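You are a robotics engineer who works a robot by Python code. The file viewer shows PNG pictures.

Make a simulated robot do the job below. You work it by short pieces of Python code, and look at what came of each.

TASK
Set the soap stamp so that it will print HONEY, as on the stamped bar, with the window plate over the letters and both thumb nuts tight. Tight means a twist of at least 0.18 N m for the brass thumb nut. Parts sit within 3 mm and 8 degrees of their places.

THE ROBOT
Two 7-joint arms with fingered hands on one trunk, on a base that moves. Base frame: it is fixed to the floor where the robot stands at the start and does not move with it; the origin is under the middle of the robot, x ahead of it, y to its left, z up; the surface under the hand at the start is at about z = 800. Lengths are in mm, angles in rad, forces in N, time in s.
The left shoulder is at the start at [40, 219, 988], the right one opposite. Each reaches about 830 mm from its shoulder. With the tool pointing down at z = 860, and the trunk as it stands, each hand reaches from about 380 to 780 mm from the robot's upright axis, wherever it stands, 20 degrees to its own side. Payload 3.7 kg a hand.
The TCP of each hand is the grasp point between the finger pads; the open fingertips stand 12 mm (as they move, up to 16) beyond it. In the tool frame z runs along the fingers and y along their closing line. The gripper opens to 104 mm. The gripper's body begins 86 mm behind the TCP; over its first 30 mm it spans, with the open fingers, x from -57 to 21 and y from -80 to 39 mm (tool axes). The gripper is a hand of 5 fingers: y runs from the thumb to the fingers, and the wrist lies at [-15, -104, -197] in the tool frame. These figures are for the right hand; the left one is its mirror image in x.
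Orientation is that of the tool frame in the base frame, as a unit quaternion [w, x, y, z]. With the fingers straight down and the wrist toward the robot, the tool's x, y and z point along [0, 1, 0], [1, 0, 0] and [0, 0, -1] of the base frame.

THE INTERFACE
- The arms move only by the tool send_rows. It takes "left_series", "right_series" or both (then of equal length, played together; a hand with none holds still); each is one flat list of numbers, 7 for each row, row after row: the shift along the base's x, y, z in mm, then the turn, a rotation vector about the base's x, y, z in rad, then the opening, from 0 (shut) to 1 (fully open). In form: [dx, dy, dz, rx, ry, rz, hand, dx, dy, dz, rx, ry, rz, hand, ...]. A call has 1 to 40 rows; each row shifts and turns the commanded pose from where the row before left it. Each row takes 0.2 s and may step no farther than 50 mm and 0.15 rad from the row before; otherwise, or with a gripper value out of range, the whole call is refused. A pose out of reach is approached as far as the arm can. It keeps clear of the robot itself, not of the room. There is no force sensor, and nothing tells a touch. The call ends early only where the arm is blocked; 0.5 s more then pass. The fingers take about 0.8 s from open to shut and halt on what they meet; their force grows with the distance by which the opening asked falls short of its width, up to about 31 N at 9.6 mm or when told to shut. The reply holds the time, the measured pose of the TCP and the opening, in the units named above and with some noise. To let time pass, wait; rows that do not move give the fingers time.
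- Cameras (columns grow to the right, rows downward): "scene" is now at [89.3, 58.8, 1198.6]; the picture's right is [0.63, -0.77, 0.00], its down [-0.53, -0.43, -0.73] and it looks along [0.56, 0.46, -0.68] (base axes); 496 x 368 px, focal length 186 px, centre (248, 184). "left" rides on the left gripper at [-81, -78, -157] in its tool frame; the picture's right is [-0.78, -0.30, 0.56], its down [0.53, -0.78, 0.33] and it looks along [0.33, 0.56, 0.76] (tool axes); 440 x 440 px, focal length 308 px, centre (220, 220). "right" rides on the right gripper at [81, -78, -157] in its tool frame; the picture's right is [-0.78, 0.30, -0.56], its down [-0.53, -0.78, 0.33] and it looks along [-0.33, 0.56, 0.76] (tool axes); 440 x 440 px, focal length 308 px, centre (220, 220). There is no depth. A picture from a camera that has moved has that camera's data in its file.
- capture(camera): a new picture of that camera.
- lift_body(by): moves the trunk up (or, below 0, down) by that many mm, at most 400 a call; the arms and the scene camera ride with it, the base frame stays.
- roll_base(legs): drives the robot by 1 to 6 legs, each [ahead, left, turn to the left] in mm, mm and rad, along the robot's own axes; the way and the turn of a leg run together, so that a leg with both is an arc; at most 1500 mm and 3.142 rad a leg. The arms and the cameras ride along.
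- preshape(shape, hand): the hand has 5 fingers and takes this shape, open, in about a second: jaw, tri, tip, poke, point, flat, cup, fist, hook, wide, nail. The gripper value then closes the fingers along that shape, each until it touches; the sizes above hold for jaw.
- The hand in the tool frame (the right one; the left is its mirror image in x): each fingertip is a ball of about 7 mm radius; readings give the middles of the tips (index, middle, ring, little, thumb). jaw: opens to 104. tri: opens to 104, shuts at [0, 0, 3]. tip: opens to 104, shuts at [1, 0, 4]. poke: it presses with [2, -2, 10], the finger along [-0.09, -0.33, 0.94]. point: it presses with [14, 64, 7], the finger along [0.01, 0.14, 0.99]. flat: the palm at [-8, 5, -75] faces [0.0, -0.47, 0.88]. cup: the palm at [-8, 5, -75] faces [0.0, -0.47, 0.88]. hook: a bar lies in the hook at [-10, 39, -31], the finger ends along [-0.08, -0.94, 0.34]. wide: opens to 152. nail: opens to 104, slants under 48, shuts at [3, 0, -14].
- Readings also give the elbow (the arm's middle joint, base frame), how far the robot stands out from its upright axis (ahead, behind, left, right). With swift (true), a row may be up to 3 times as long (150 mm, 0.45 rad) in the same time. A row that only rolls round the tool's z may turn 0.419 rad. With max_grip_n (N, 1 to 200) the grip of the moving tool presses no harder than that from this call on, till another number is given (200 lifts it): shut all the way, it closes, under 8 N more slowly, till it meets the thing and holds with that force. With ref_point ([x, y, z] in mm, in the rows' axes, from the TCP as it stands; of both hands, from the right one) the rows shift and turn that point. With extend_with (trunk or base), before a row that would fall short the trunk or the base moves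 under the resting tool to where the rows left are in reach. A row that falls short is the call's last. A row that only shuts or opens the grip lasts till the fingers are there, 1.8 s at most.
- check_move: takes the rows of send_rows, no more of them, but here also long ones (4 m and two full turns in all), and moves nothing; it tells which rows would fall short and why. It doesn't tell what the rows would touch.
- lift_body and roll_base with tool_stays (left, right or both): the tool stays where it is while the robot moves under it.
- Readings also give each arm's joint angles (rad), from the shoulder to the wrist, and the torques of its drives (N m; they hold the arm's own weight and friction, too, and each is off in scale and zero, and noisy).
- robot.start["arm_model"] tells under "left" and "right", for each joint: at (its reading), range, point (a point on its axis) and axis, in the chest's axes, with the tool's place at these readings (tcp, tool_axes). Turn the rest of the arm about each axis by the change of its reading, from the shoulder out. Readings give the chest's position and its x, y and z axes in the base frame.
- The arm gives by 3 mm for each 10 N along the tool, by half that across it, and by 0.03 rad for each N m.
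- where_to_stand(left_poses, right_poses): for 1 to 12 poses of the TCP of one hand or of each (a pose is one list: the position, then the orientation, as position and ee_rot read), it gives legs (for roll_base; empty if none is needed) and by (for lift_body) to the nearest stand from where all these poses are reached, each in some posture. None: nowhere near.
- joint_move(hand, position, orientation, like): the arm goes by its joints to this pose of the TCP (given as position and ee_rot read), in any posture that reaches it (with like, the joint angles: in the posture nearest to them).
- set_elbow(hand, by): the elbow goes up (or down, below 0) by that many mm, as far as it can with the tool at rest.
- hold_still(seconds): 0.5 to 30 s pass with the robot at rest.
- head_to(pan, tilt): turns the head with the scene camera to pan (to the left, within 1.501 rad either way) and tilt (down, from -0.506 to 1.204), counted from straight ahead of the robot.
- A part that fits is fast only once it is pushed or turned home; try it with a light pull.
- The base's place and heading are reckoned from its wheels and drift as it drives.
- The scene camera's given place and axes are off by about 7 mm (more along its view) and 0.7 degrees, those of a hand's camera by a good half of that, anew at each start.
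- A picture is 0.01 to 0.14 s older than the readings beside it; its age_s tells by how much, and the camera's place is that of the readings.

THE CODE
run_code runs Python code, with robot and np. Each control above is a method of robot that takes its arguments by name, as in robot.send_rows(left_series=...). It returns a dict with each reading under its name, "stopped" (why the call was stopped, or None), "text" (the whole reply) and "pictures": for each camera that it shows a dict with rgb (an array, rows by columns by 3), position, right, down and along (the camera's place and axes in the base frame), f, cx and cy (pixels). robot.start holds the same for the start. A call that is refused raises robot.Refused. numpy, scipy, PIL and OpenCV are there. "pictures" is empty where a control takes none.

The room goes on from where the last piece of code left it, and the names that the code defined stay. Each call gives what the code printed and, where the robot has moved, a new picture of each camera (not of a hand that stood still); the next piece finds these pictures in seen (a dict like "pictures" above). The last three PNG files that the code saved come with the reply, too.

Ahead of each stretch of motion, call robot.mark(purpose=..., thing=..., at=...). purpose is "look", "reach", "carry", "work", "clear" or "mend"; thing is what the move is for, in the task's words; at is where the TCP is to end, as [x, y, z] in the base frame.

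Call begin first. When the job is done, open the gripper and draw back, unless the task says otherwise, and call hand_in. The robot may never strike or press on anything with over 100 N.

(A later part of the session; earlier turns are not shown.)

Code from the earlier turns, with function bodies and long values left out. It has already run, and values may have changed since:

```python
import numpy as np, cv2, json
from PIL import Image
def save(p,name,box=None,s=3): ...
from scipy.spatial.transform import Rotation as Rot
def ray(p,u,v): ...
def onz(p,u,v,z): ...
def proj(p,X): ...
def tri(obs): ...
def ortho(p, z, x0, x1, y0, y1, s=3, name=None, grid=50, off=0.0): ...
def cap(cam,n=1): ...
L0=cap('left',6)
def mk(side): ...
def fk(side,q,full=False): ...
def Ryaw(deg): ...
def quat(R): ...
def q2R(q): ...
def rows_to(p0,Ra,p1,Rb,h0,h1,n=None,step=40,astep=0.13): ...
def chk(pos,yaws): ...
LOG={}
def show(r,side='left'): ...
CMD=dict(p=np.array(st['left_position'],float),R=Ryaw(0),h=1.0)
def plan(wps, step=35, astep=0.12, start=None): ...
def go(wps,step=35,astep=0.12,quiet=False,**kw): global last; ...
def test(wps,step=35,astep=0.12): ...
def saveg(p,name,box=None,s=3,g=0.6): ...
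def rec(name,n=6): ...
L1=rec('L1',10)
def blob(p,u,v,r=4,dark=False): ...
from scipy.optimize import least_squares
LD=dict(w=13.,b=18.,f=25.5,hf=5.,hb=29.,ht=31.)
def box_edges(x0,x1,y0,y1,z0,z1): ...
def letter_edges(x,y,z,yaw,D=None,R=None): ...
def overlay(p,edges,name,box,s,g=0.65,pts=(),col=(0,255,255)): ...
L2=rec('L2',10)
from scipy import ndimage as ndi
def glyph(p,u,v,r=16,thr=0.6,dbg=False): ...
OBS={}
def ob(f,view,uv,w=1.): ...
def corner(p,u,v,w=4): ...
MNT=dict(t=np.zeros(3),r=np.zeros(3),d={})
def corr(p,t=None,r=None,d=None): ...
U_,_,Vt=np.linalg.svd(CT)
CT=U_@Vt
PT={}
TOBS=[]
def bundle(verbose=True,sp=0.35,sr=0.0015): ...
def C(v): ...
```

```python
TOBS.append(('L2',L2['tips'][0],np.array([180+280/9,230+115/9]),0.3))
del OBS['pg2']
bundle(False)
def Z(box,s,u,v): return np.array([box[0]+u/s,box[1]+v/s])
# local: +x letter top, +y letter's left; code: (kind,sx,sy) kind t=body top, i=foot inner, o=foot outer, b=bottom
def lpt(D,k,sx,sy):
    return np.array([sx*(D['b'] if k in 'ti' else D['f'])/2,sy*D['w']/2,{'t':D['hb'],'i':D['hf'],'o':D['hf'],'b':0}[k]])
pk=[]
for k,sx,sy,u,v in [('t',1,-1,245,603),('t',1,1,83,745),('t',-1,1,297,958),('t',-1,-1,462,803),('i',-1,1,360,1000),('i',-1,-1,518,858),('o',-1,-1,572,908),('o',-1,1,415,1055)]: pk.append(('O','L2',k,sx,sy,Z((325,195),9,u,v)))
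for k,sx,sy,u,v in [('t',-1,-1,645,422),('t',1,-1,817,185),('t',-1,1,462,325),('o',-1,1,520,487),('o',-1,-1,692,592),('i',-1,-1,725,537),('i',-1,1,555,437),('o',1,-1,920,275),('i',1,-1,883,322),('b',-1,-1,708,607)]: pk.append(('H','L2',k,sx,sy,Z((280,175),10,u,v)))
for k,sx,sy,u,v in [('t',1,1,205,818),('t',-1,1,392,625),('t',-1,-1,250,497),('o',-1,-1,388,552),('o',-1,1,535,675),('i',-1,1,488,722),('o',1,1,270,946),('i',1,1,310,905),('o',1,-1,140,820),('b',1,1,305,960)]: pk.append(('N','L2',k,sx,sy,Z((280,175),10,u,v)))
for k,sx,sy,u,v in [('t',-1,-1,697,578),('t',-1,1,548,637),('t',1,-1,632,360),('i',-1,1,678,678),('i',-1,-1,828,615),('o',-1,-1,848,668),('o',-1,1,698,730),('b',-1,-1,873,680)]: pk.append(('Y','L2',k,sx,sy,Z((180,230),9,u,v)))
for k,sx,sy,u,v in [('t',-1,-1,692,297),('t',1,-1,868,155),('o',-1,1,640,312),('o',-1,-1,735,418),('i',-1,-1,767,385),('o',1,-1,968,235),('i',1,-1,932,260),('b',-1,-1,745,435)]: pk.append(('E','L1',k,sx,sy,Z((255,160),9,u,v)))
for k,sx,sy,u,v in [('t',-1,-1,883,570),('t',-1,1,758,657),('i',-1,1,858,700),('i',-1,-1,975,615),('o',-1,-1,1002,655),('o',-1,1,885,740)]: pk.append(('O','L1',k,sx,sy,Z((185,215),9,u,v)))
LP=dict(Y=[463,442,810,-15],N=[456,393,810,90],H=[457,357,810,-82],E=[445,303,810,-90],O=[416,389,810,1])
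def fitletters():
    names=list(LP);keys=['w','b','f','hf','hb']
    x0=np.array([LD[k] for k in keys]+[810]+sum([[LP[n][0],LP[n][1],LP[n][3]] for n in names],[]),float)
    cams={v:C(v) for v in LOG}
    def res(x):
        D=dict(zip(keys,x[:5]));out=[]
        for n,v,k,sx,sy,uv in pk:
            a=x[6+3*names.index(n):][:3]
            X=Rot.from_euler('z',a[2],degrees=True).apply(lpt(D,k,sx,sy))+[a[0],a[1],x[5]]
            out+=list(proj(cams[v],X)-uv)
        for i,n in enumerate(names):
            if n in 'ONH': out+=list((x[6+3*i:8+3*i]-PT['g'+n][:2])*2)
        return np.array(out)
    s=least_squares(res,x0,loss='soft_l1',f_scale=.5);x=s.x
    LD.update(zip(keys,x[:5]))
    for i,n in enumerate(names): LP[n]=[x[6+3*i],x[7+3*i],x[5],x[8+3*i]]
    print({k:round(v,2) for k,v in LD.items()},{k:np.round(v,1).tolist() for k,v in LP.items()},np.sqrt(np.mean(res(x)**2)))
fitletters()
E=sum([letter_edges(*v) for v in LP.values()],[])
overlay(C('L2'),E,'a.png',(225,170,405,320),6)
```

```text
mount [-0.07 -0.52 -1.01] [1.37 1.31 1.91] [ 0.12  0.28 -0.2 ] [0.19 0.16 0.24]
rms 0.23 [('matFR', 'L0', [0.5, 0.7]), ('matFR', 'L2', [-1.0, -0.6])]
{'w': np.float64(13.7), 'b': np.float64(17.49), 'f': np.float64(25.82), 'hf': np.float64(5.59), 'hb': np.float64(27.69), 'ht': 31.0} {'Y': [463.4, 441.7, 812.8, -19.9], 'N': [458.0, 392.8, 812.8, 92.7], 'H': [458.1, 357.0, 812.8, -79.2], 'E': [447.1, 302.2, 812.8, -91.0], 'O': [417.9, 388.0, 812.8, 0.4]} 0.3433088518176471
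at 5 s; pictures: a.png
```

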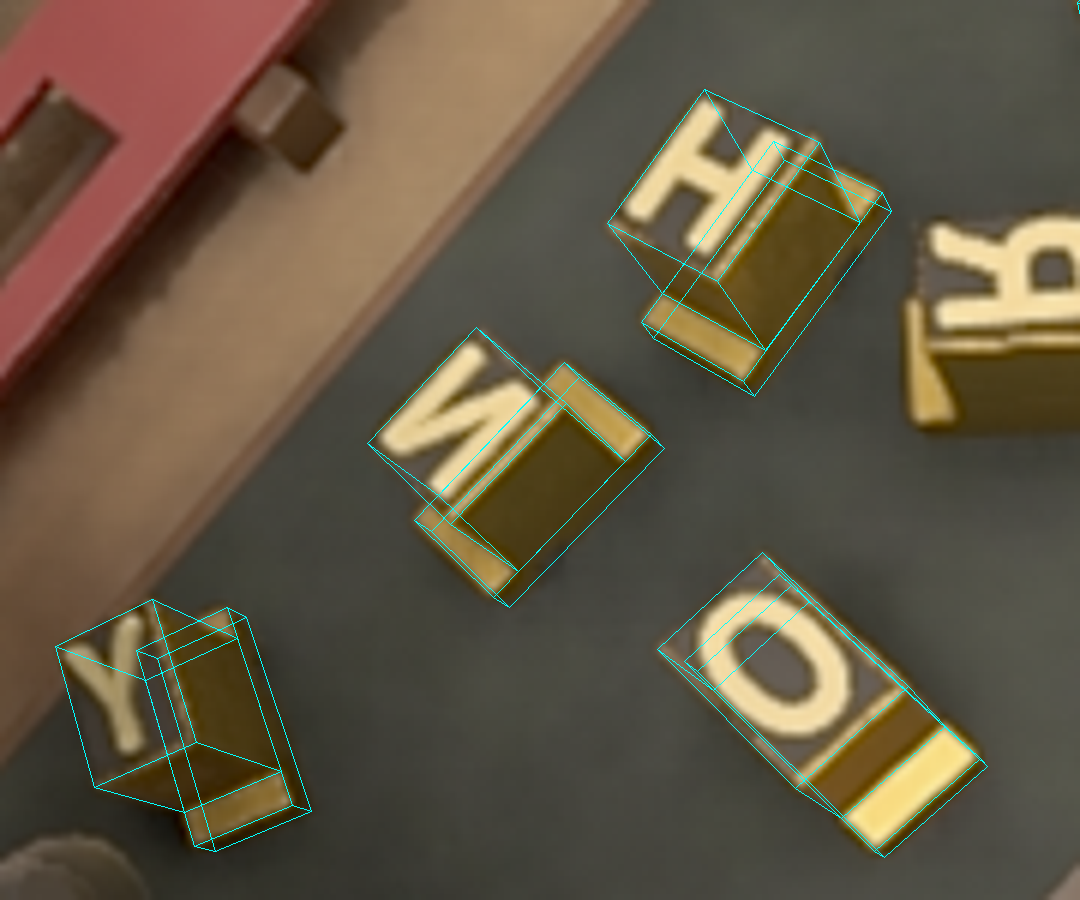

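```python
def dirv(deg): return np.array([np.cos(np.radians(deg)),np.sin(np.radians(deg)),0.])
g=np.array([463.4,441.7,835.0])+dirv(-20)*0.8
robot.mark(purpose='reach',thing='letter Y',at=g.tolist())
r=go([(g+[0,0,15],-20,0.38,20),(g,-20,0.33,8)])
r=go([(None,None,0.0)],max_grip_n=14)
L3=rec('L3',6)
overlay(C('L3'),letter_edges(*LP['Y']),'a.png',(170,220,290,340),9)
```

```text
t 6.3 stopped None pos [464.7, 440.1, 835.3] yaw -20.0 zax [ 0.002 -0.003 -1.   ] w 33.4
 tips [[-0.4, 23.9, 3.5], [10.0, -4.3, -47.6], [25.8, -6.4, -55.3], [37.3, -7.8, -61.8], [0.0, -24.2, 3.0]] 
 q [-0.305, 1.792, 0.265, 1.719, 1.887, -0.855, -0.19] elbow [80.2, 528.1, 1052.1] 
 tau [7.82, 16.08, 8.6, -1.29, 0.18, 0.86, 0.05] chest [1.4, 1.8, 987.8] base [2.3, -0.8, 0.003]
t 7.8 stopped None pos [464.8, 440.3, 834.8] yaw -20.0 zax [ 0.002 -0.003 -1.   ] w 11.1
 tips [[-0.7, 12.0, 4.3], [8.9, -3.0, -52.1], [25.3, -7.3, -59.6], [36.0, -8.1, -66.5], [1.4, -15.3, 3.1]] 
 q [-0.305, 1.792, 0.265, 1.717, 1.888, -0.855, -0.192] elbow [80.8, 526.4, 1055.4] 
 tau [8.54, 15.71, 8.85, -1.13, 0.18, 0.84, 0.02] chest [1.5, 1.9, 987.7] base [2.3, -0.8, 0.003]
at 8 s; pictures: scene, left, a.png
```

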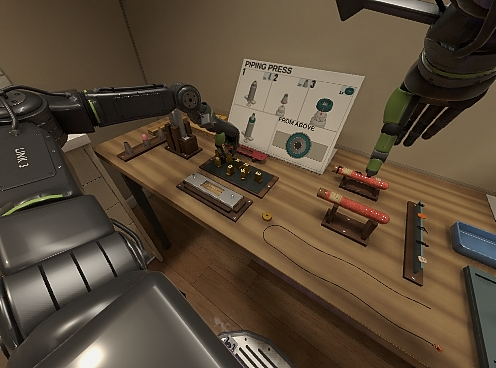

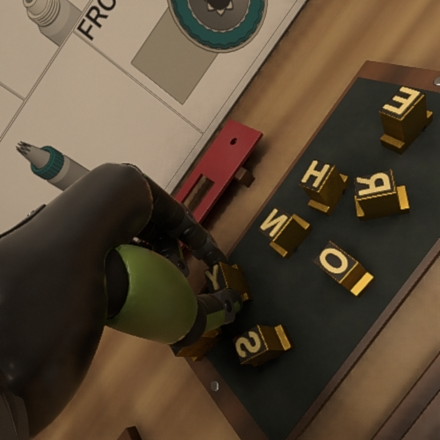

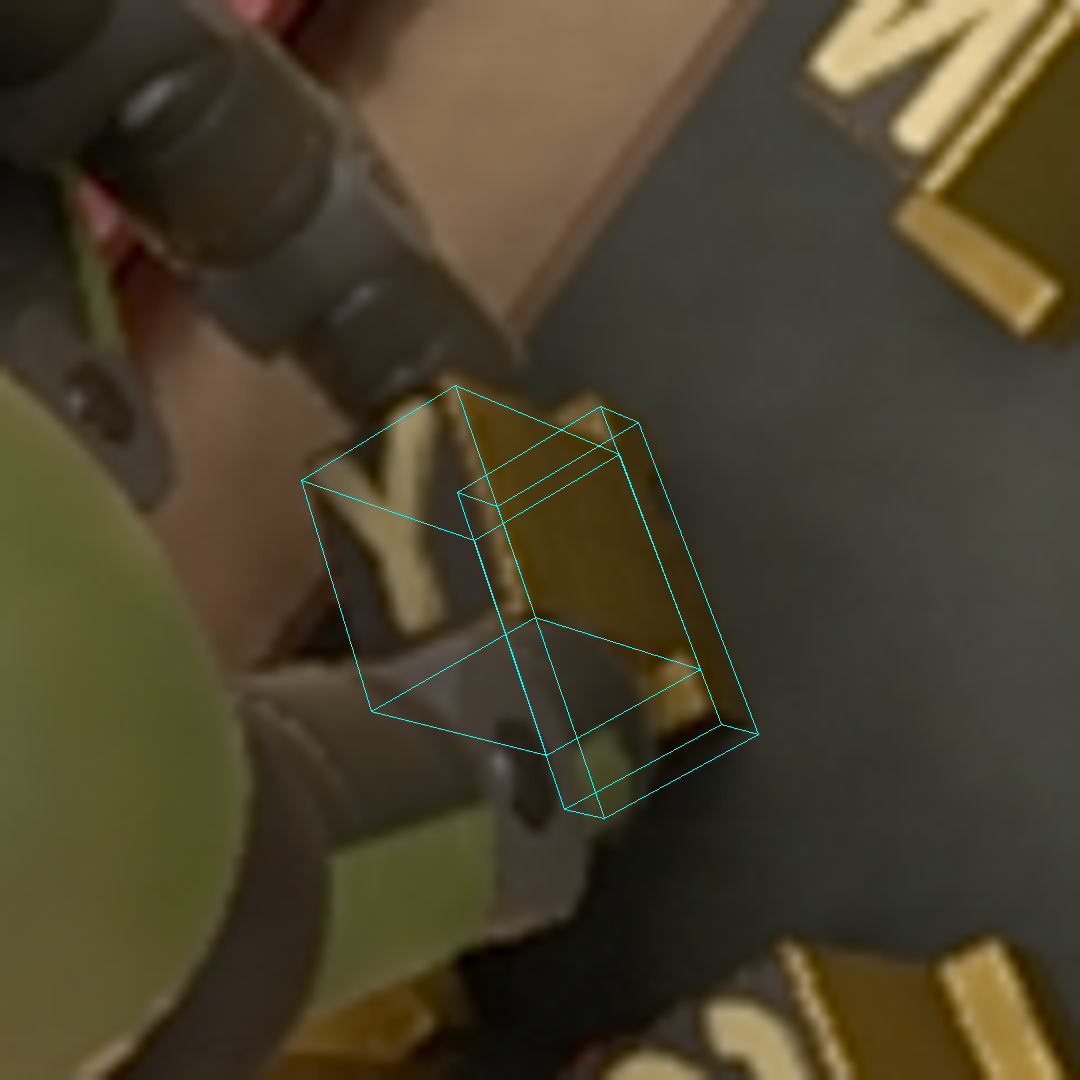

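```python
robot.mark(purpose='carry',thing='letter Y',at=[324,395,868])
r=go([(g+[0,0,12],-20,0,12),(g+[-3,-1,42],-19,0,30),([400,420,884],-8,0,35),([340,400,878],3,0,32),([324,395,868],4.5,0,20)])
L4=rec('L4',10)
saveg(L4,'a.png',None,2.5,0.7)
saveg(L4,'b.png',(180,190,360,370),6,0.7)
```

```text
t 10.1 stopped None pos [324.6, 393.2, 869.8] yaw 4.8 zax [ 0.    -0.003 -1.   ] w 11.2
 tips [[-0.7, 12.0, 4.3], [8.1, -1.9, -58.6], [24.9, -5.2, -66.3], [37.4, -6.1, -71.3], [-0.1, -15.7, 2.8]] 
 q [-0.089, 1.127, 0.756, 2.379, 1.279, -1.806, 0.532] elbow [44.1, 511.3, 864.7] 
 tau [4.55, 14.38, 4.9, -0.15, -0.32, 0.72, -0.04] chest [1.0, 1.6, 988.0] base [2.3, -0.8, 0.003]
at 10 s; pictures: scene, left, a.png, b.png
```

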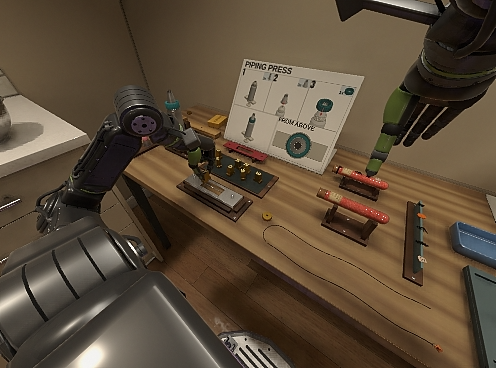

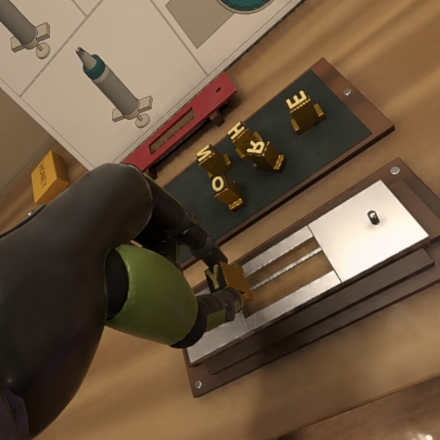

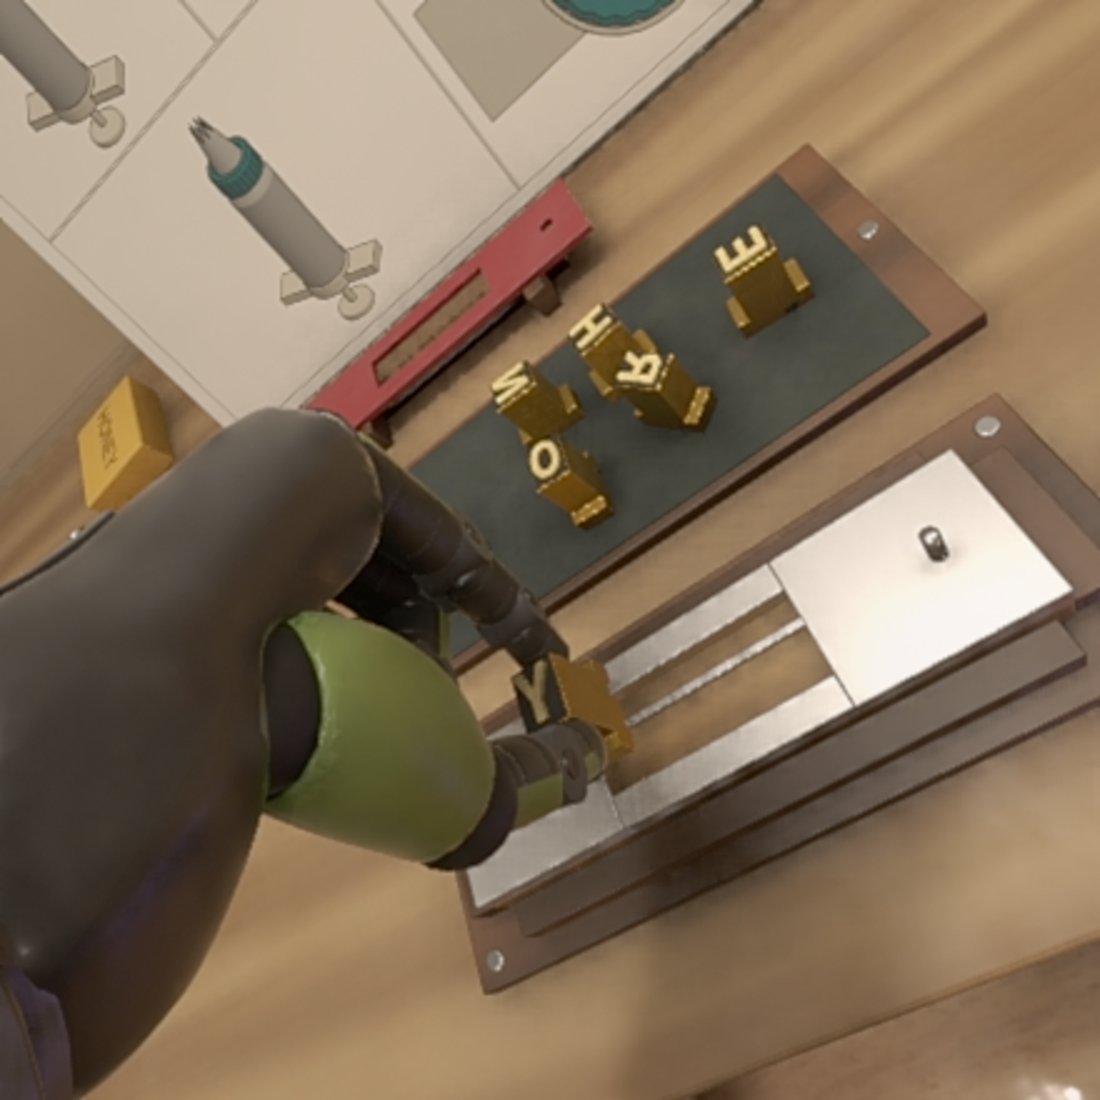

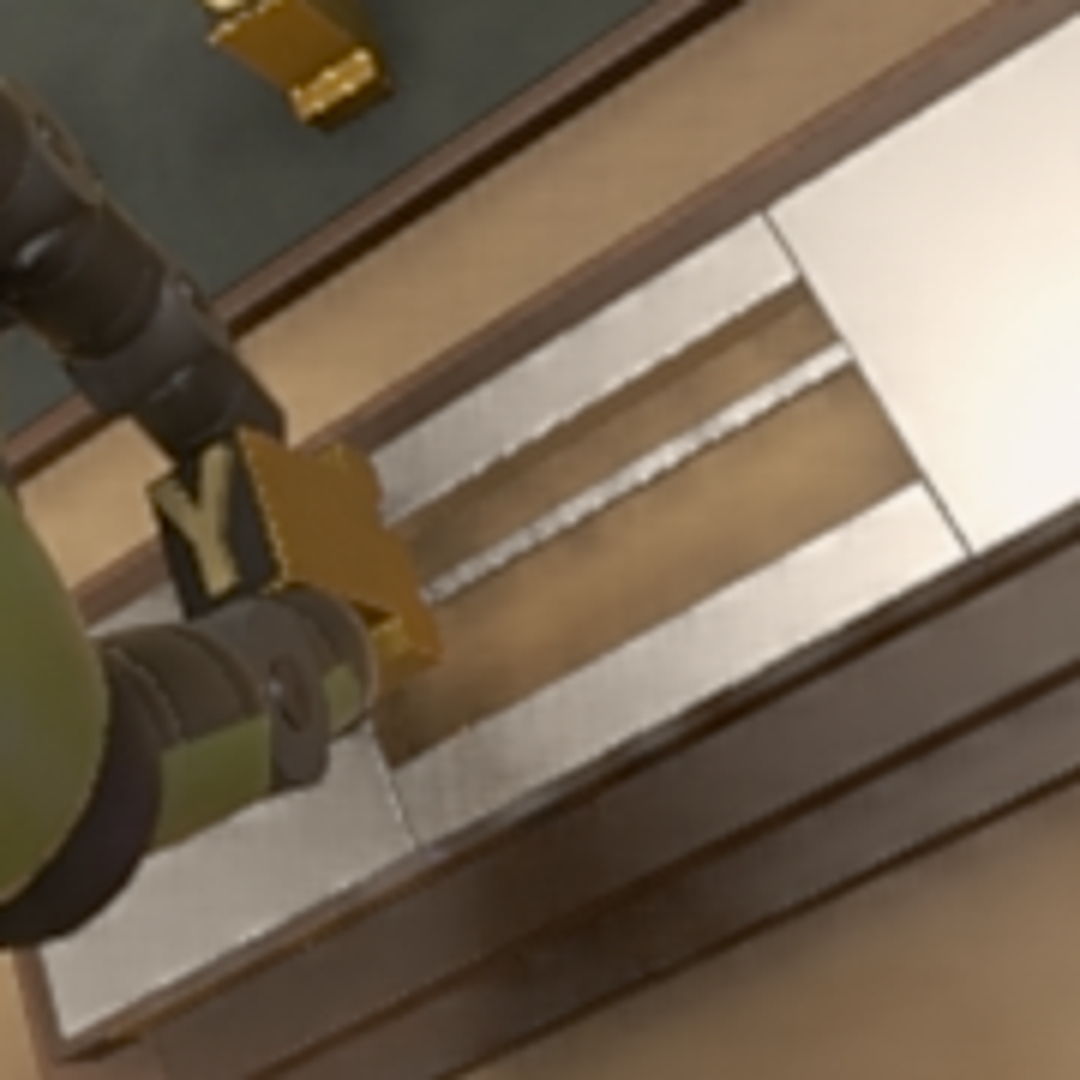

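```python
def autoob(v,feats,r=None):
    p=corr(LOG[v])
    for f in feats:
        uv=proj(p,PT[f]);dist=(PT[f]-p['position'])@p['along'];k=308/dist
        if not(8<uv[0]<432 and 8<uv[1]<432): continue
        if f[0]=='g': g=glyph(p,*uv,r=int(13*k)+2)
        elif f[:2]=='ph': g=blob(p,*uv,r=4.5*k,dark=True)
        else: g=blob(p,*uv,r=5.5*k)
        ob(f,v,g);print(f,v,np.round(g,1),np.round(np.array(g)-uv,1))
autoob('L3',['gN','gH','gO','gE','gR','phR','msL'])
autoob('L4',['gN','gH','gO','gE','phR'])
ob('msR','L1',blob(L1,378.5,160.3,6));ob('msR','L4',blob(L4,347.5,92,5))
ob('hsNL','L0',blob(L0,363.4,426,5));ob('hsNL','L4',blob(L4,198,384,6))
B=(180,190)
ob('cFR','L4',Z(B,6,801,274));ob('cFR','L1',Z((300,300),7,708,180))
ob('cNR','L4',Z(B,6,921,479));ob('cNR','L1',Z((300,300),7,974,452))
ob('cNL','L4',Z(B,6,389,770));ob('cNL','L1',Z((300,300),7,327,935));ob('cNL','L0',(1017/2.5,943/2.5),.5)
ob('sFR','L4',Z(B,6,765,212));ob('sFR','L1',Z((300,300),7,627,95))
ob('cFL','L1',Z((300,300),7,125,635));ob('cFL','L0',(968/2.5,879/2.5),.5)
ob('pg','L4',corner(L4,197.5,48),.7)
ob('matFR','L4',(777/2.5,173/2.5),.5)
bundle()
fitletters()
ortho(C('L4'),PT['cFR'][2],280,370,260,480,5,'a.png',off=.5,grid=10)
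saveg(L4,'b.png',(190,240,280,330),12,0.6)
```

```text
gN L3 [274.  222.6] [ 0.1 -0.2]
gH L3 [315.5 173.6] [-0.4 -0.1]
gO L3 [334. 261.] [-0.6 -1. ]
gE L3 [403.  100.9] [-1.4  0.5]
gR L3 [375.  184.1] [-0.9 -0.2]
phR L3 [233.5 141.5] [-0.   0.2]
msL L3 [215.3 386.2] [-0.2 -1.9]
gN L4 [203.8 153.1] [1.4 1.5]
gH L4 [235.8 130.5] [1.  1.4]
gO L4 [217.8 183.8] [1.1 1.5]
gE L4 [296.7 100.1] [1.4 1.4]
phR L4 [218.5  89.9] [1.  0.9]
mount [-0.99 -1.4  -2.11] [1.31 1.01 1.78] [ 0.19  0.28 -0.15] [0.18 0.14 0.17]
rms 0.23 [('matFR', 'L0', [0.8, 0.3]), ('matFR', 'L1', [1.1, 0.4]), ('matFR', 'L2', [-1.1, -0.1]), ('matNL', 'L0', [-0.1, 0.7])]
gY [464.7 440.9 841.7]
gN [458.2 392.  841.3]
gH [458.4 355.8 841.1]
gO [417.6 387.3 841.2]
gE [447.  300.6 840.7]
gR [428.4 344.9 840.7]
gS [422.6 450.5 836.8]
phR [550.1 363.4 819.9]
hsFL [347.9 475.4 807.8]
msL [430.6 495.4 811.2]
pdisc [635.3 274.8 860.4]
pg [612.9 365.  837. ]
matFR [505.2 275.9 808. ]
matNL [383.2 483.9 810. ]
msR [454.  262.9 807.7]
hsNL [280.1 468.9 807.8]
cFR [340.9 335.1 830.8]
cNR [314.4 332.8 829.7]
cNL [307.5 401.8 831.6]
sFR [350.1 335.9 830.2]
cFL [334.7 405.5 827.7]
L0 [0.   0.01 0.1 ] [ 0.01  0.   -0.02]
L1 [-0.65 -0.47 -0.37] [ 0.    0.06 -0.04]
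L2 [ 0.59  0.25 -0.08] [-0.01 -0.02  0.06]
L3 [-0.42  0.07  0.18] [-0.    0.01 -0.02]
L4 [0.45 0.07 0.14] [-0.02 -0.05  0.02]
{'w': np.float64(13.82), 'b': np.float64(17.63), 'f': np.float64(26.04), 'hf': np.float64(5.63), 'hb': np.float64(27.88), 'ht': 31.0} {'Y': [463.7, 441.4, 811.7, -20.0], 'N': [458.2, 392.1, 811.7, 92.6], 'H': [458.2, 356.0, 811.7, -79.4], 'E': [447.1, 300.7, 811.7, -91.1], 'O': [417.7, 387.3, 811.7, 0.2]} 0.33509627841430384
at 10 s; pictures: a.png, b.png
```

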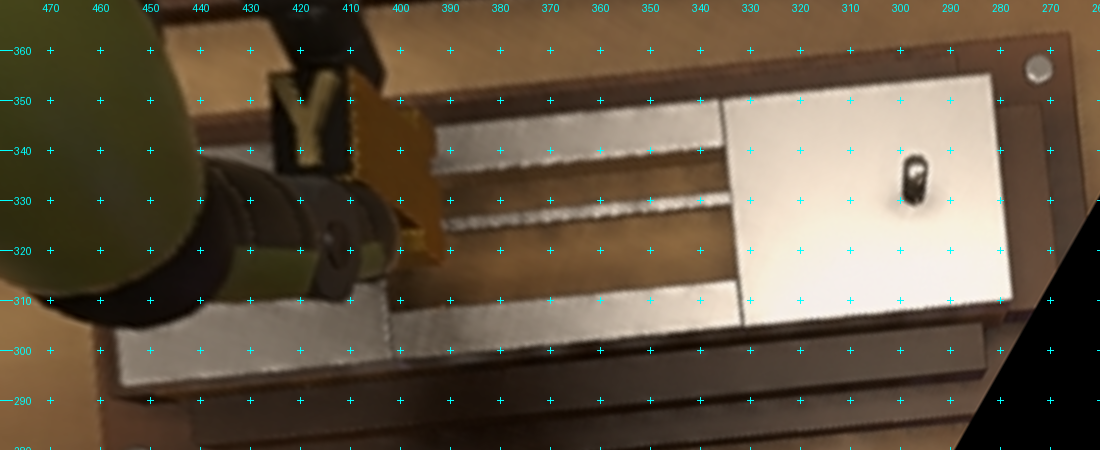

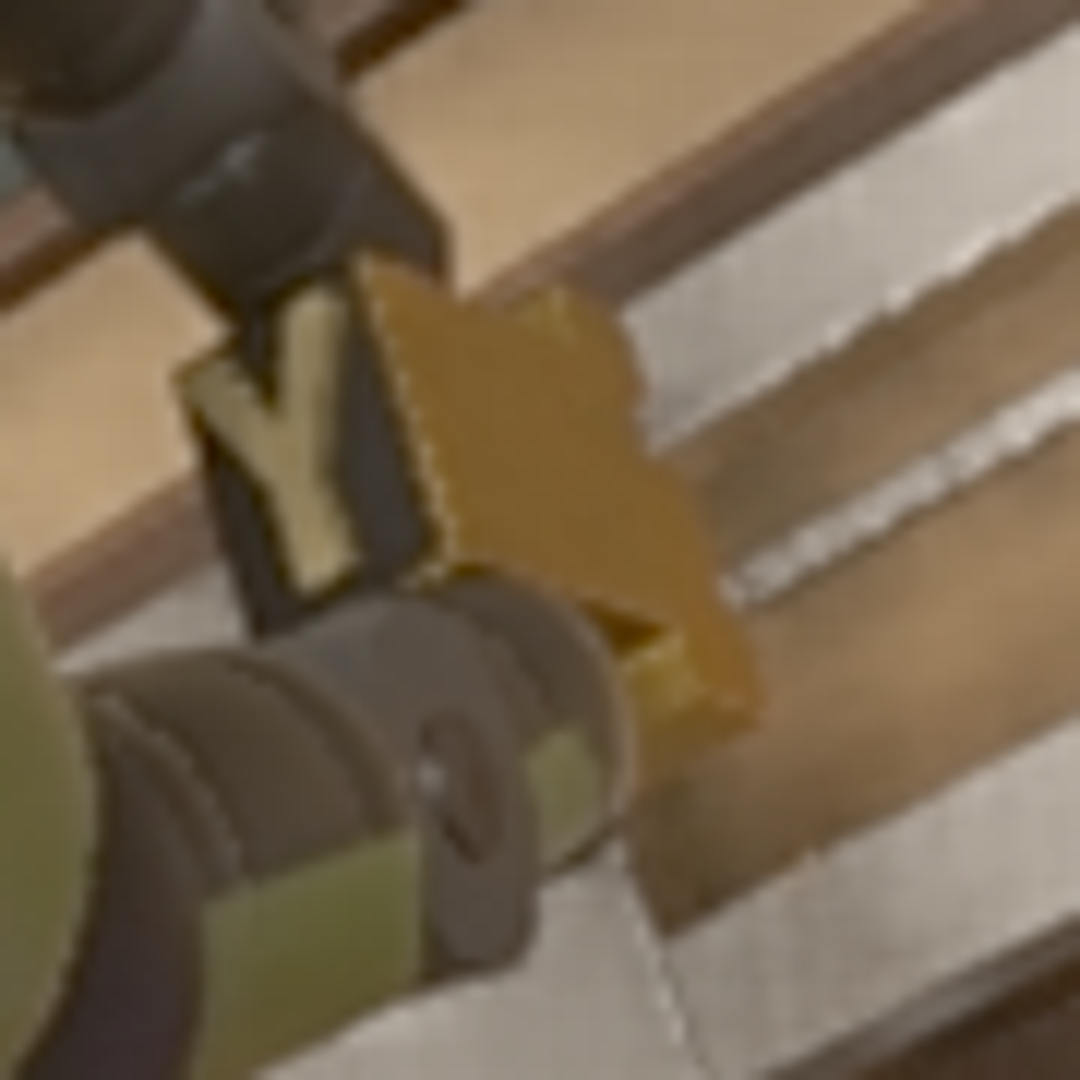

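```python
def edge_pts(p,a,b,n=12,rad=2.5,sign=0,f0=0.1,f1=0.9,ch=None,minc=4):
    im=np.asarray(p['rgb'],np.float32);g=im.mean(2) if ch is None else im@np.array(ch,np.float32)
    A,B_=proj(p,a),proj(p,b);t=(B_-A)/np.linalg.norm(B_-A);nn=np.array([-t[1],t[0]]);out=[]
    s=np.arange(-rad-.5,rad+.51,.125)
    for f in np.linspace(f0,f1,n):
        c=proj(p,a+(b-a)*f)
        if not(4<c[0]<g.shape[1]-4 and 4<c[1]<g.shape[0]-4): continue
        prof=np.mean([ndi.map_coordinates(g,[c[1]+nn[1]*s+t[1]*k-.5,c[0]+nn[0]*s+t[0]*k-.5],order=3,mode='nearest') for k in(-1.5,-.5,.5,1.5)],0)
        d=np.gradient(prof,s);d=np.abs(d) if sign==0 else d*sign
        i=np.argmax(d[4:-4])+4
        if d[i]>minc and 4<i<len(s)-5: out.append(c+nn*s[i])
    return out
def linedist(p,a,b,uv):
    A,B_=proj(p,a),proj(p,b);t=(B_-A)/np.linalg.norm(B_-A);return (np.array(uv)-A)@np.array([-t[1],t[0]])
HP=np.array([324.3,368.6,830.3,5.6,69.6,27.,45.,175.])
def hpt(a,b,z=0,H=None):
    H=HP if H is None else H
    return np.array([H[0],H[1],H[2]+z])+dirv(H[3])*a+dirv(H[3]+90)*b
def hloc(X,H=None):
    H=HP if H is None else H
    d=np.asarray(X)-H[:3];return np.array([d@dirv(H[3]),d@dirv(H[3]+90),d[2]])
def hedges(H):
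    L,W,OW,OL=H[4:8]/2;h=lambda a,b:hpt(a,b,0,H)
    return dict(cN=(h(-W,L),h(-W,-L)),cF=(h(W,L),h(W,-L)),cR=(h(-W,-L),h(W,-L)),cL=(h(-W,L),h(W,L)),oN=(h(-OW,OL),h(-OW,-OL)),oF=(h(OW,OL),h(OW,-OL)),oR=(h(-OW,-OL),h(OW,-OL)),oL=(h(-OW,OL),h(OW,OL)))
HE=dict(L4=dict(cN=(.1,.9),cF=(.3,.9),cR=(.1,.55),cL=(.03,.2),oN=(.05,.95),oF=(.45,.95),oR=(.1,.9),oL=(.05,.3)),
        L1=dict(cN=(.1,.9),cF=(.1,.9),cR=(.1,.55),cL=(.1,.9),oF=(.05,.85),oL=(.5,.9)),
        L0=dict(cN=(.1,.4),cF=(.1,.7),cL=(.1,.55),oN=(.05,.35),oF=(.05,.6),oL=(.1,.9)))
def fitholder():
    global HP
    for it in range(2):
        data=[]
        for v,d in HE.items():
            p=C(v);Ed=hedges(HP)
            for k,(f0,f1) in d.items(): data+=[(p,k,uv,v) for uv in edge_pts(p,*Ed[k],n=8,rad=2,f0=f0,f1=f1)]
        def res(H):
            Ed=hedges(H);return np.array([linedist(p,*Ed[k],uv) for p,k,uv,v in data])
        s=least_squares(res,HP,loss='soft_l1',f_scale=.3);HP=s.x
    e=res(HP);print('HP',HP.round(2),np.sqrt(np.mean(e**2)).round(2))
    for v in HE: print(v,{k:round(float(np.median([x for x,dd in zip(e,data) if dd[1]==k and dd[3]==v] or [9])),2) for k in HE[v]})
fitholder()
# held letter
def fitheld(v,picks,z0,yaw0,xy0,wz=3.,wt=0.15):
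    p=C(v)
    def pose(x): return x[:3],Rot.from_euler('z',x[3],degrees=True).as_matrix()@Rot.from_rotvec(np.radians([x[4],x[5],0])).as_matrix()
    def res(x):
        t,R=pose(x);cz=t+R@[0,0,20]
        return np.concatenate([np.ravel([proj(p,R@lpt(LD,k,sx,sy)+t)-uv for k,sx,sy,uv in picks])/.3,[(cz[2]-20-z0)*wz,x[4]*wt,x[5]*wt]])
    s=least_squares(res,[xy0[0],xy0[1],z0,yaw0,0,0],loss='soft_l1',f_scale=2);t,R=pose(s.x)
    print('bottom',t.round(2),'in holder',hloc(t).round(2),'yaw/tilts',s.x[3:].round(1),'res',(res(s.x)[:-3]*.3).round(1))
    return t,R
zoff=835-LP['Y'][2]
B=(190,240)
picks=[(k,sx,sy,Z(B,12,u,v)) for k,sx,sy,u,v in [('t',1,-1,358,255),('t',1,1,168,375),('t',-1,-1,458,565),('o',1,-1,558,285),('i',-1,-1,672,628),('o',-1,-1,706,692),('b',-1,-1,772,712),('b',1,-1,612,312)]]
t,R=fitheld('L4',picks,L4['tcp'][2]-zoff,5,L4['tcp'][:2])
print('in tool',L4['R'].T@(t-L4['tcp']))
overlay(C('L4'),letter_edges(*t,0,R=R)+list(hedges(HP).values()),'a.png',(190,215,350,340),7)
```

```text
HP [324.18 368.72 830.39   5.54  70.87  27.21  45.6  179.23] 0.18
L4 {'cN': -0.03, 'cF': 0.26, 'cR': 0.0, 'cL': 0.16, 'oN': -0.11, 'oF': 0.04, 'oR': -0.29, 'oL': -0.28}
L1 {'cN': 0.0, 'cF': -0.28, 'cR': 0.12, 'cL': -0.08, 'oF': -0.12, 'oL': 9.0}
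L0 {'cN': 0.13, 'cF': 0.1, 'cL': 0.18, 'oN': 0.04, 'oF': 0.06, 'oL': -0.04}
bottom [324.83 392.39 846.19] in holder [ 2.93 23.5  15.8 ] yaw/tilts [ 3.8 -1.1  0.5] res [ 0.  -0.1 -0.8  0.3  0.  -0.5  0.1 -0.3  1.1  0.1  0.4  0.8 -0.8  0.4
 -0.1 -0.7]
in tool [-0.76275196  0.16543832 23.61203115]
at 10 s; pictures: a.png
```

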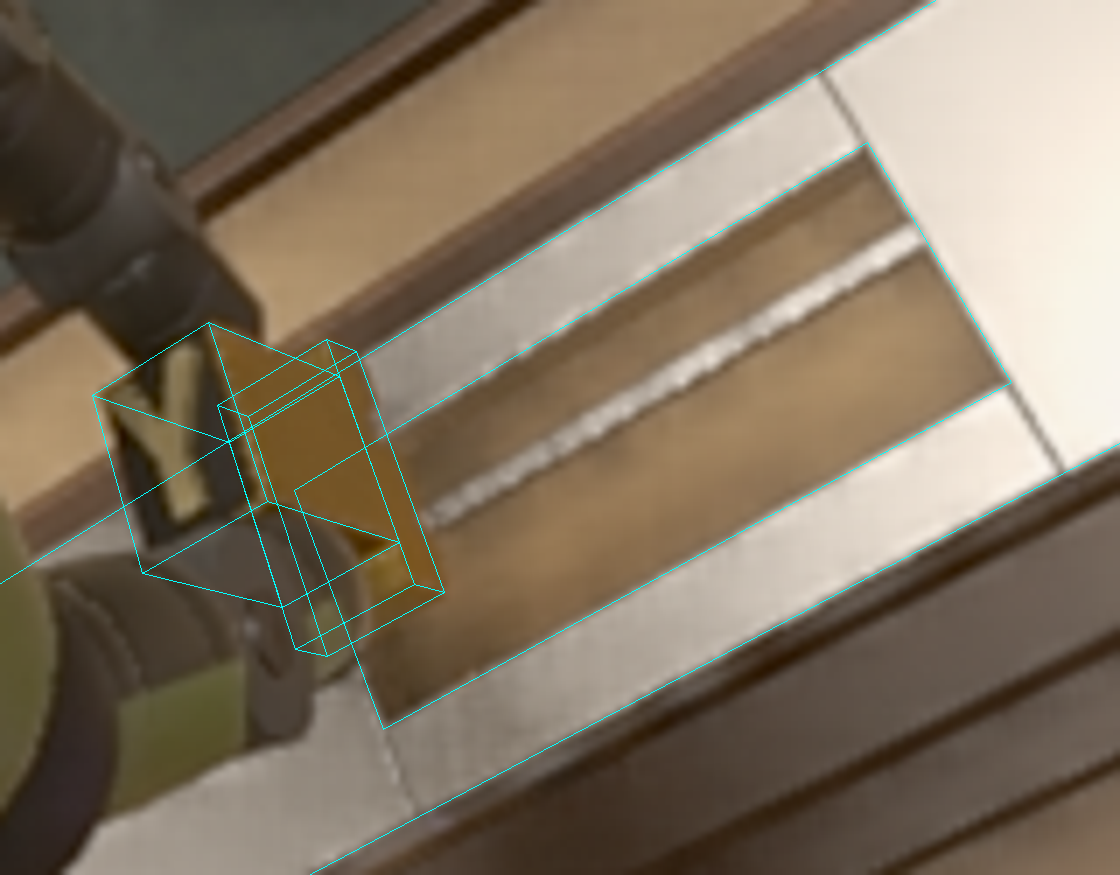

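```python
def hvec(a,b,z): return dirv(HP[3])*a+dirv(HP[3]+90)*b+np.array([0,0,z])
def cyaw(): return np.degrees(np.arctan2(CMD['R'][1,1],CMD['R'][0,1]))
def rel(a,b,z,dyaw=0,h=None,step=6,**kw):
    R=Rot.from_euler('z',dyaw,degrees=True).as_matrix()@CMD['R']
    return go([(CMD['p']+hvec(a,b,z),R,h,step)],**kw)
HT=dict(t=L4['R'].T@(t-L4['tcp']),R=L4['R'].T@R)
def heldnow(v):
    p=LOG[v];d=MNT['d'].get(v)
    return p['tcp']+p['R']@HT['t'],p['R']@HT['R']
robot.mark(purpose='carry',thing='letter Y',at=(hpt(0,28.3,18)).tolist())
r=rel(-2.9,3.0,-13.5,1.3)
L5=rec('L5',10)
autoob('L5',['gN','gH','gO','gE','phR','msR','hsNL']);bundle(False)
HE['L5']=dict(cN=(.1,.9),cF=(.35,.9),cR=(.1,.55),oN=(.05,.95),oF=(.5,.95),oR=(.1,.9));fitholder()
t,R=heldnow('L5');print(hloc(t))
overlay(C('L5'),letter_edges(*t,0,R=R)+list(hedges(HP).values()),'a.png',(190,240,280,330),12)
saveg(L5,'b.png',(190,240,280,330),12,0.6)
```

```text
t 11.2 stopped None pos [322.4, 395.6, 863.2] yaw 6.2 zax [ 0.013 -0.004 -1.   ] w 4.6
 tips [[-1.4, 0.7, 2.4], [8.2, -3.7, -50.9], [25.0, -7.4, -59.1], [36.6, -8.2, -64.9], [0.5, -11.8, 3.2]] 
 q [-0.178, 1.112, 0.819, 2.391, 1.257, -1.773, 0.534] elbow [32.1, 511.2, 862.8] 
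 tau [-1.12, 10.76, 0.17, -0.48, 0.37, -1.17, -0.16] chest [-0.7, 1.3, 986.3] base [2.3, -0.8, 0.003]
gN L5 [205.4 143.8] [-0.5 -1.1]
gH L5 [238.6 121. ] [-0.4 -1.2]
gO L5 [218.5 174.6] [-0.6 -1.2]
gE L5 [301.3  90.1] [-0.6 -1.5]
phR L5 [222.4  80.9] [-0.5 -1.2]
msR L5 [353.9  83.4] [-0.8 -1.9]
hsNL L5 [194.3 378.2] [-0.3 -1.3]
mount [-0.67 -1.05 -1.7 ] [1.25 0.95 1.7 ] [ 0.16  0.27 -0.2 ] [0.17 0.14 0.17]
rms 0.21 [('matFR', 'L0', [0.8, 0.3]), ('matFR', 'L1', [1.1, 0.4]), ('matFR', 'L2', [-1.2, -0.2]), ('matNL', 'L0', [-0.1, 0.7])]
HP [324.67 368.79 831.06   5.63  70.64  27.09  45.37 178.31] 0.27
L4 {'cN': 0.23, 'cF': 0.55, 'cR': 0.02, 'cL': 0.35, 'oN': 0.18, 'oF': 0.32, 'oR': -0.1, 'oL': -0.14}
L1 {'cN': 0.02, 'cF': -0.22, 'cR': 0.02, 'cL': 0.02, 'oF': -0.07, 'oL': -0.37}
L0 {'cN': 0.25, 'cF': 0.14, 'cL': 0.09, 'oN': 0.11, 'oF': 0.04, 'oL': -0.27}
L5 {'cN': -0.46, 'cF': -0.06, 'cR': 0.15, 'oN': -0.66, 'oF': -0.24, 'oR': -0.14}
[ 0.83573355 26.03210669  8.53107139]
at 11 s; pictures: scene, left, a.png, b.png
```

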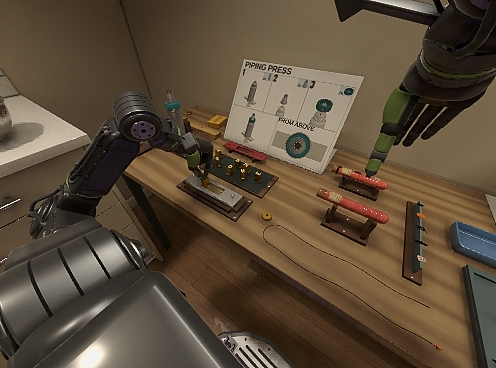

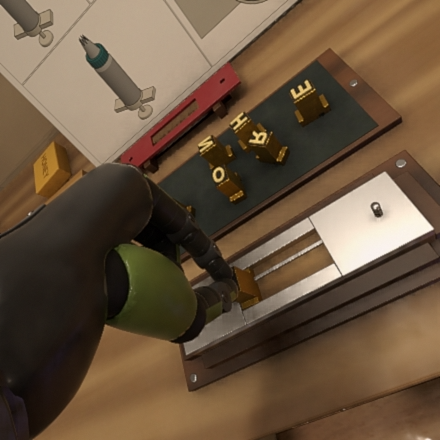

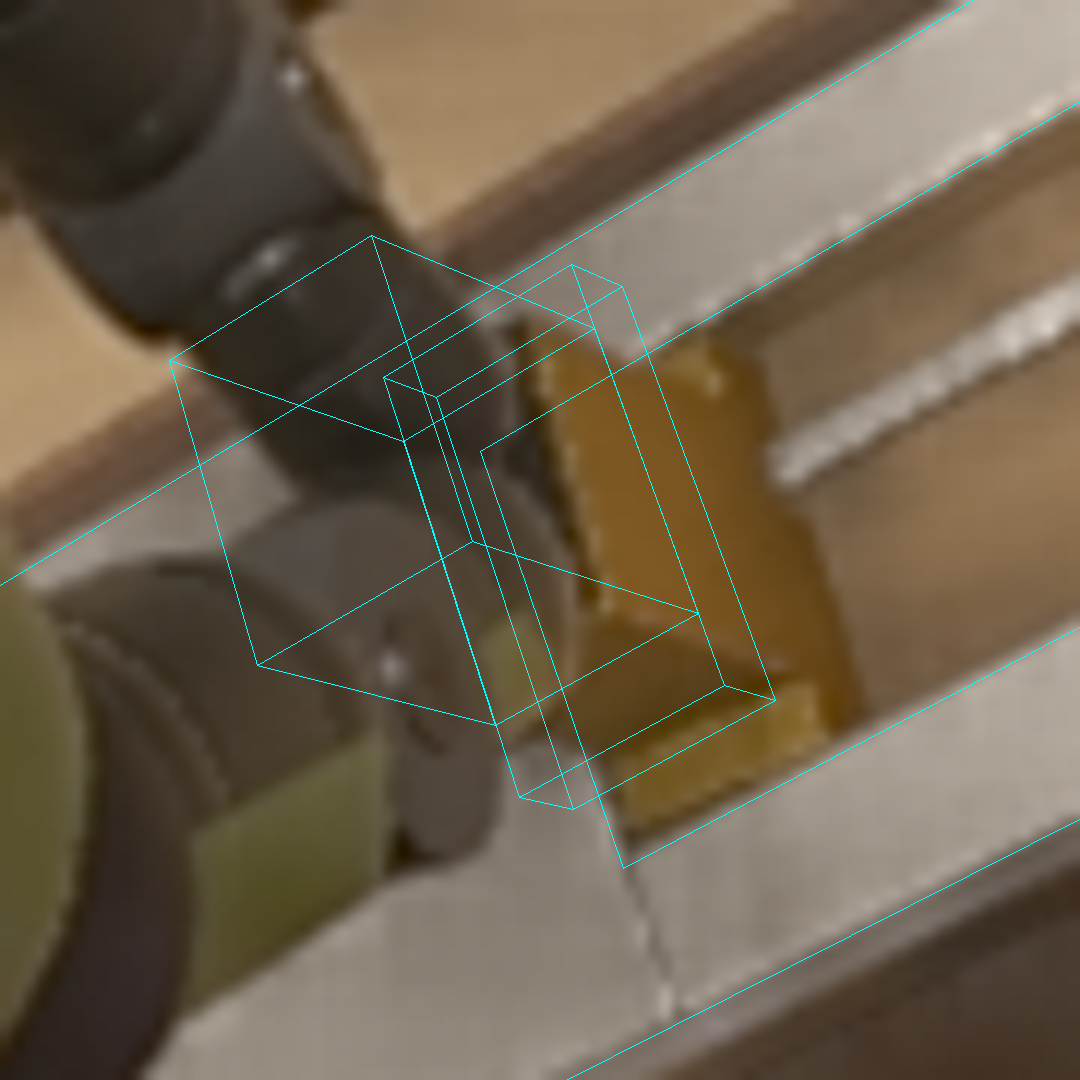

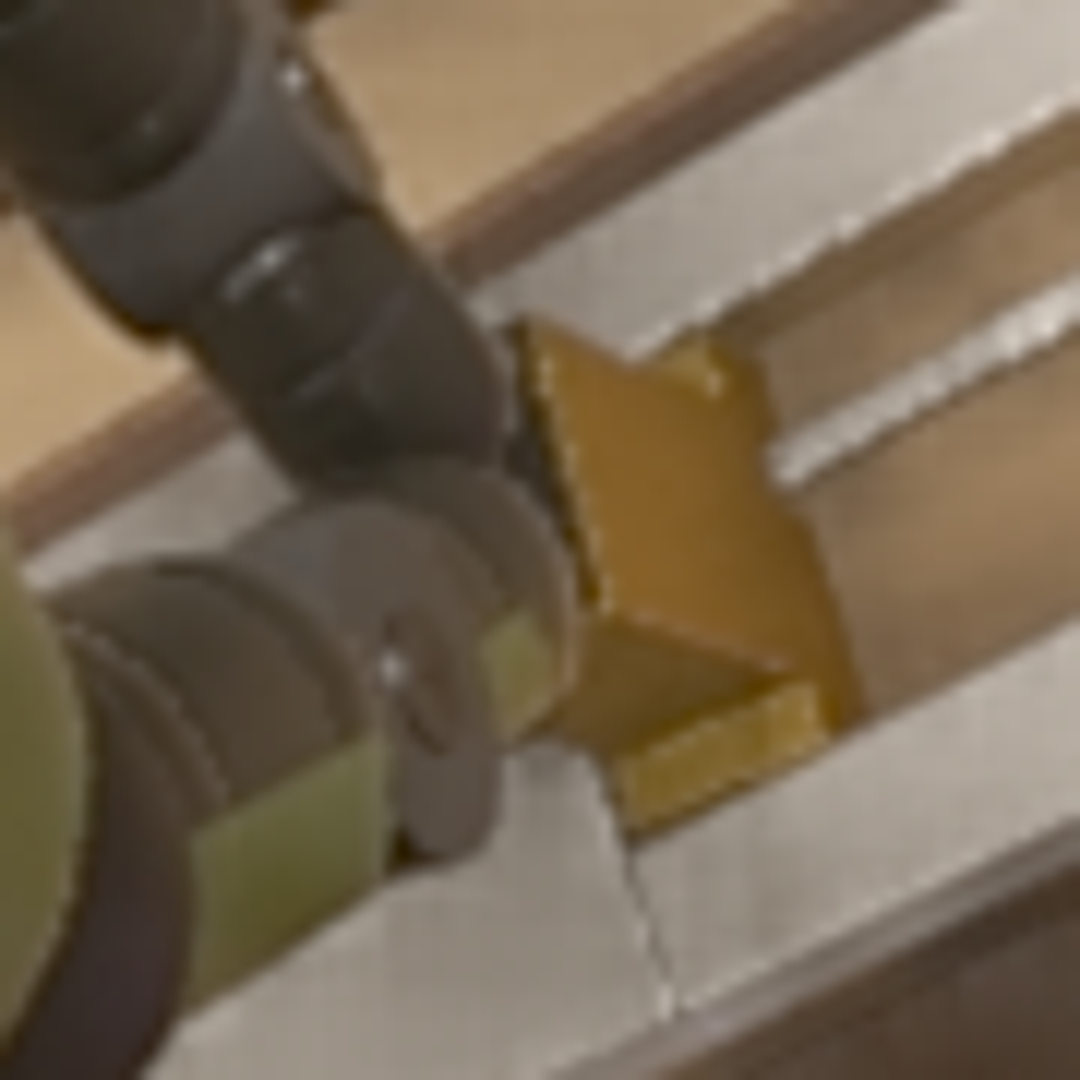

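```python
def jac(side,q):
    p,R,pts,axs=fk(side,q,True)
    return np.array([np.concatenate([np.cross(a,(p-pt)/1000),a]) for a,pt in zip(axs,pts)])
def force(r,tau0):
    J=jac('left',r['left_joint angles']);d=np.array(r['left_joint torques'])-tau0
    return np.linalg.lstsq(J[:,:3],d,rcond=None)[0].round(1)
print(force(last,np.array([4.55,14.38,4.9,-0.15,-0.32,0.72,-0.04])))
print(last['text'])
ims=[]
for v in ['L1','L4','L5']:
    c=proj(C(v),[417.7,387.3,825]).astype(int);box=(c[0]-24,c[1]-24,c[0]+24,c[1]+24)
    ims.append(overlay(C(v),[],None,box,10,g=0.55,pts=[[417.7+s*7,387.3-6.9,811.7] for s in(-1,1)]))
W=Image.new('RGB',(1440,480))
for i,im in enumerate(ims): W.paste(im,(480*i,0))
W.save('a.png')
L5b=cap('left',4);saveg(L5b,'b.png',(170,200,320,350),7)
```

```text
[ -0.4   0.6 -19.2]
t: 11.2
left_position: [322.4, 395.6, 863.2]
left_ee_rot: [0.006, 0.668, 0.744, 0.003]
left_gripper_width: 4.6
left_shape: tip
left_fingertips: [[-1.4, 0.7, 2.4], [8.2, -3.7, -50.9], [25.0, -7.4, -59.1], [36.6, -8.2, -64.9], [0.5, -11.8, 3.2]]
left_joint angles: [-0.178, 1.112, 0.819, 2.391, 1.257, -1.773, 0.534]
left_joint torques: [-1.12, 10.76, 0.17, -0.48, 0.37, -1.17, -0.16]
left_elbow: [32.1, 511.2, 862.8]
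right_position: [422.6, 49.0, 1037.3]
right_ee_rot: [0.0, 0.707, 0.707, -0.001]
right_gripper_width: 103.7
right_shape: jaw
right_fingertips: [[5.5, 58.0, 3.9], [-10.3, 58.7, 4.0], [-28.7, 59.5, 0.1], [-42.7, 56.7, -18.9], [0.0, -58.4, 1.4]]
right_joint angles: [2.108, 0.157, -1.347, 1.625, -1.669, 1.782, -1.696]
right_joint torques: [12.05, 1.34, 6.89, -4.13, -0.63, -0.07, -0.19]
right_elbow: [309.1, -250.5, 1152.5]
left joints allow a turn about the tool's z of: [1.745, -2.443]
trunk travel left (down, up): [-225.0, 246.0]
robot x, y, heading: [2.3, -0.8, 0.003]
stands out: [498.0, 429.0, 584.0, 309.0]
chest position: [-0.7, 1.3, 986.3]
chest axes: [[1.0, 0.0, 0.0007], [0.0, 1.0, -0.0008], [-0.0007, 0.0008, 1.0]]
head pan, tilt: [0.686, 0.752]
at 11 s; pictures: a.png, b.png
```

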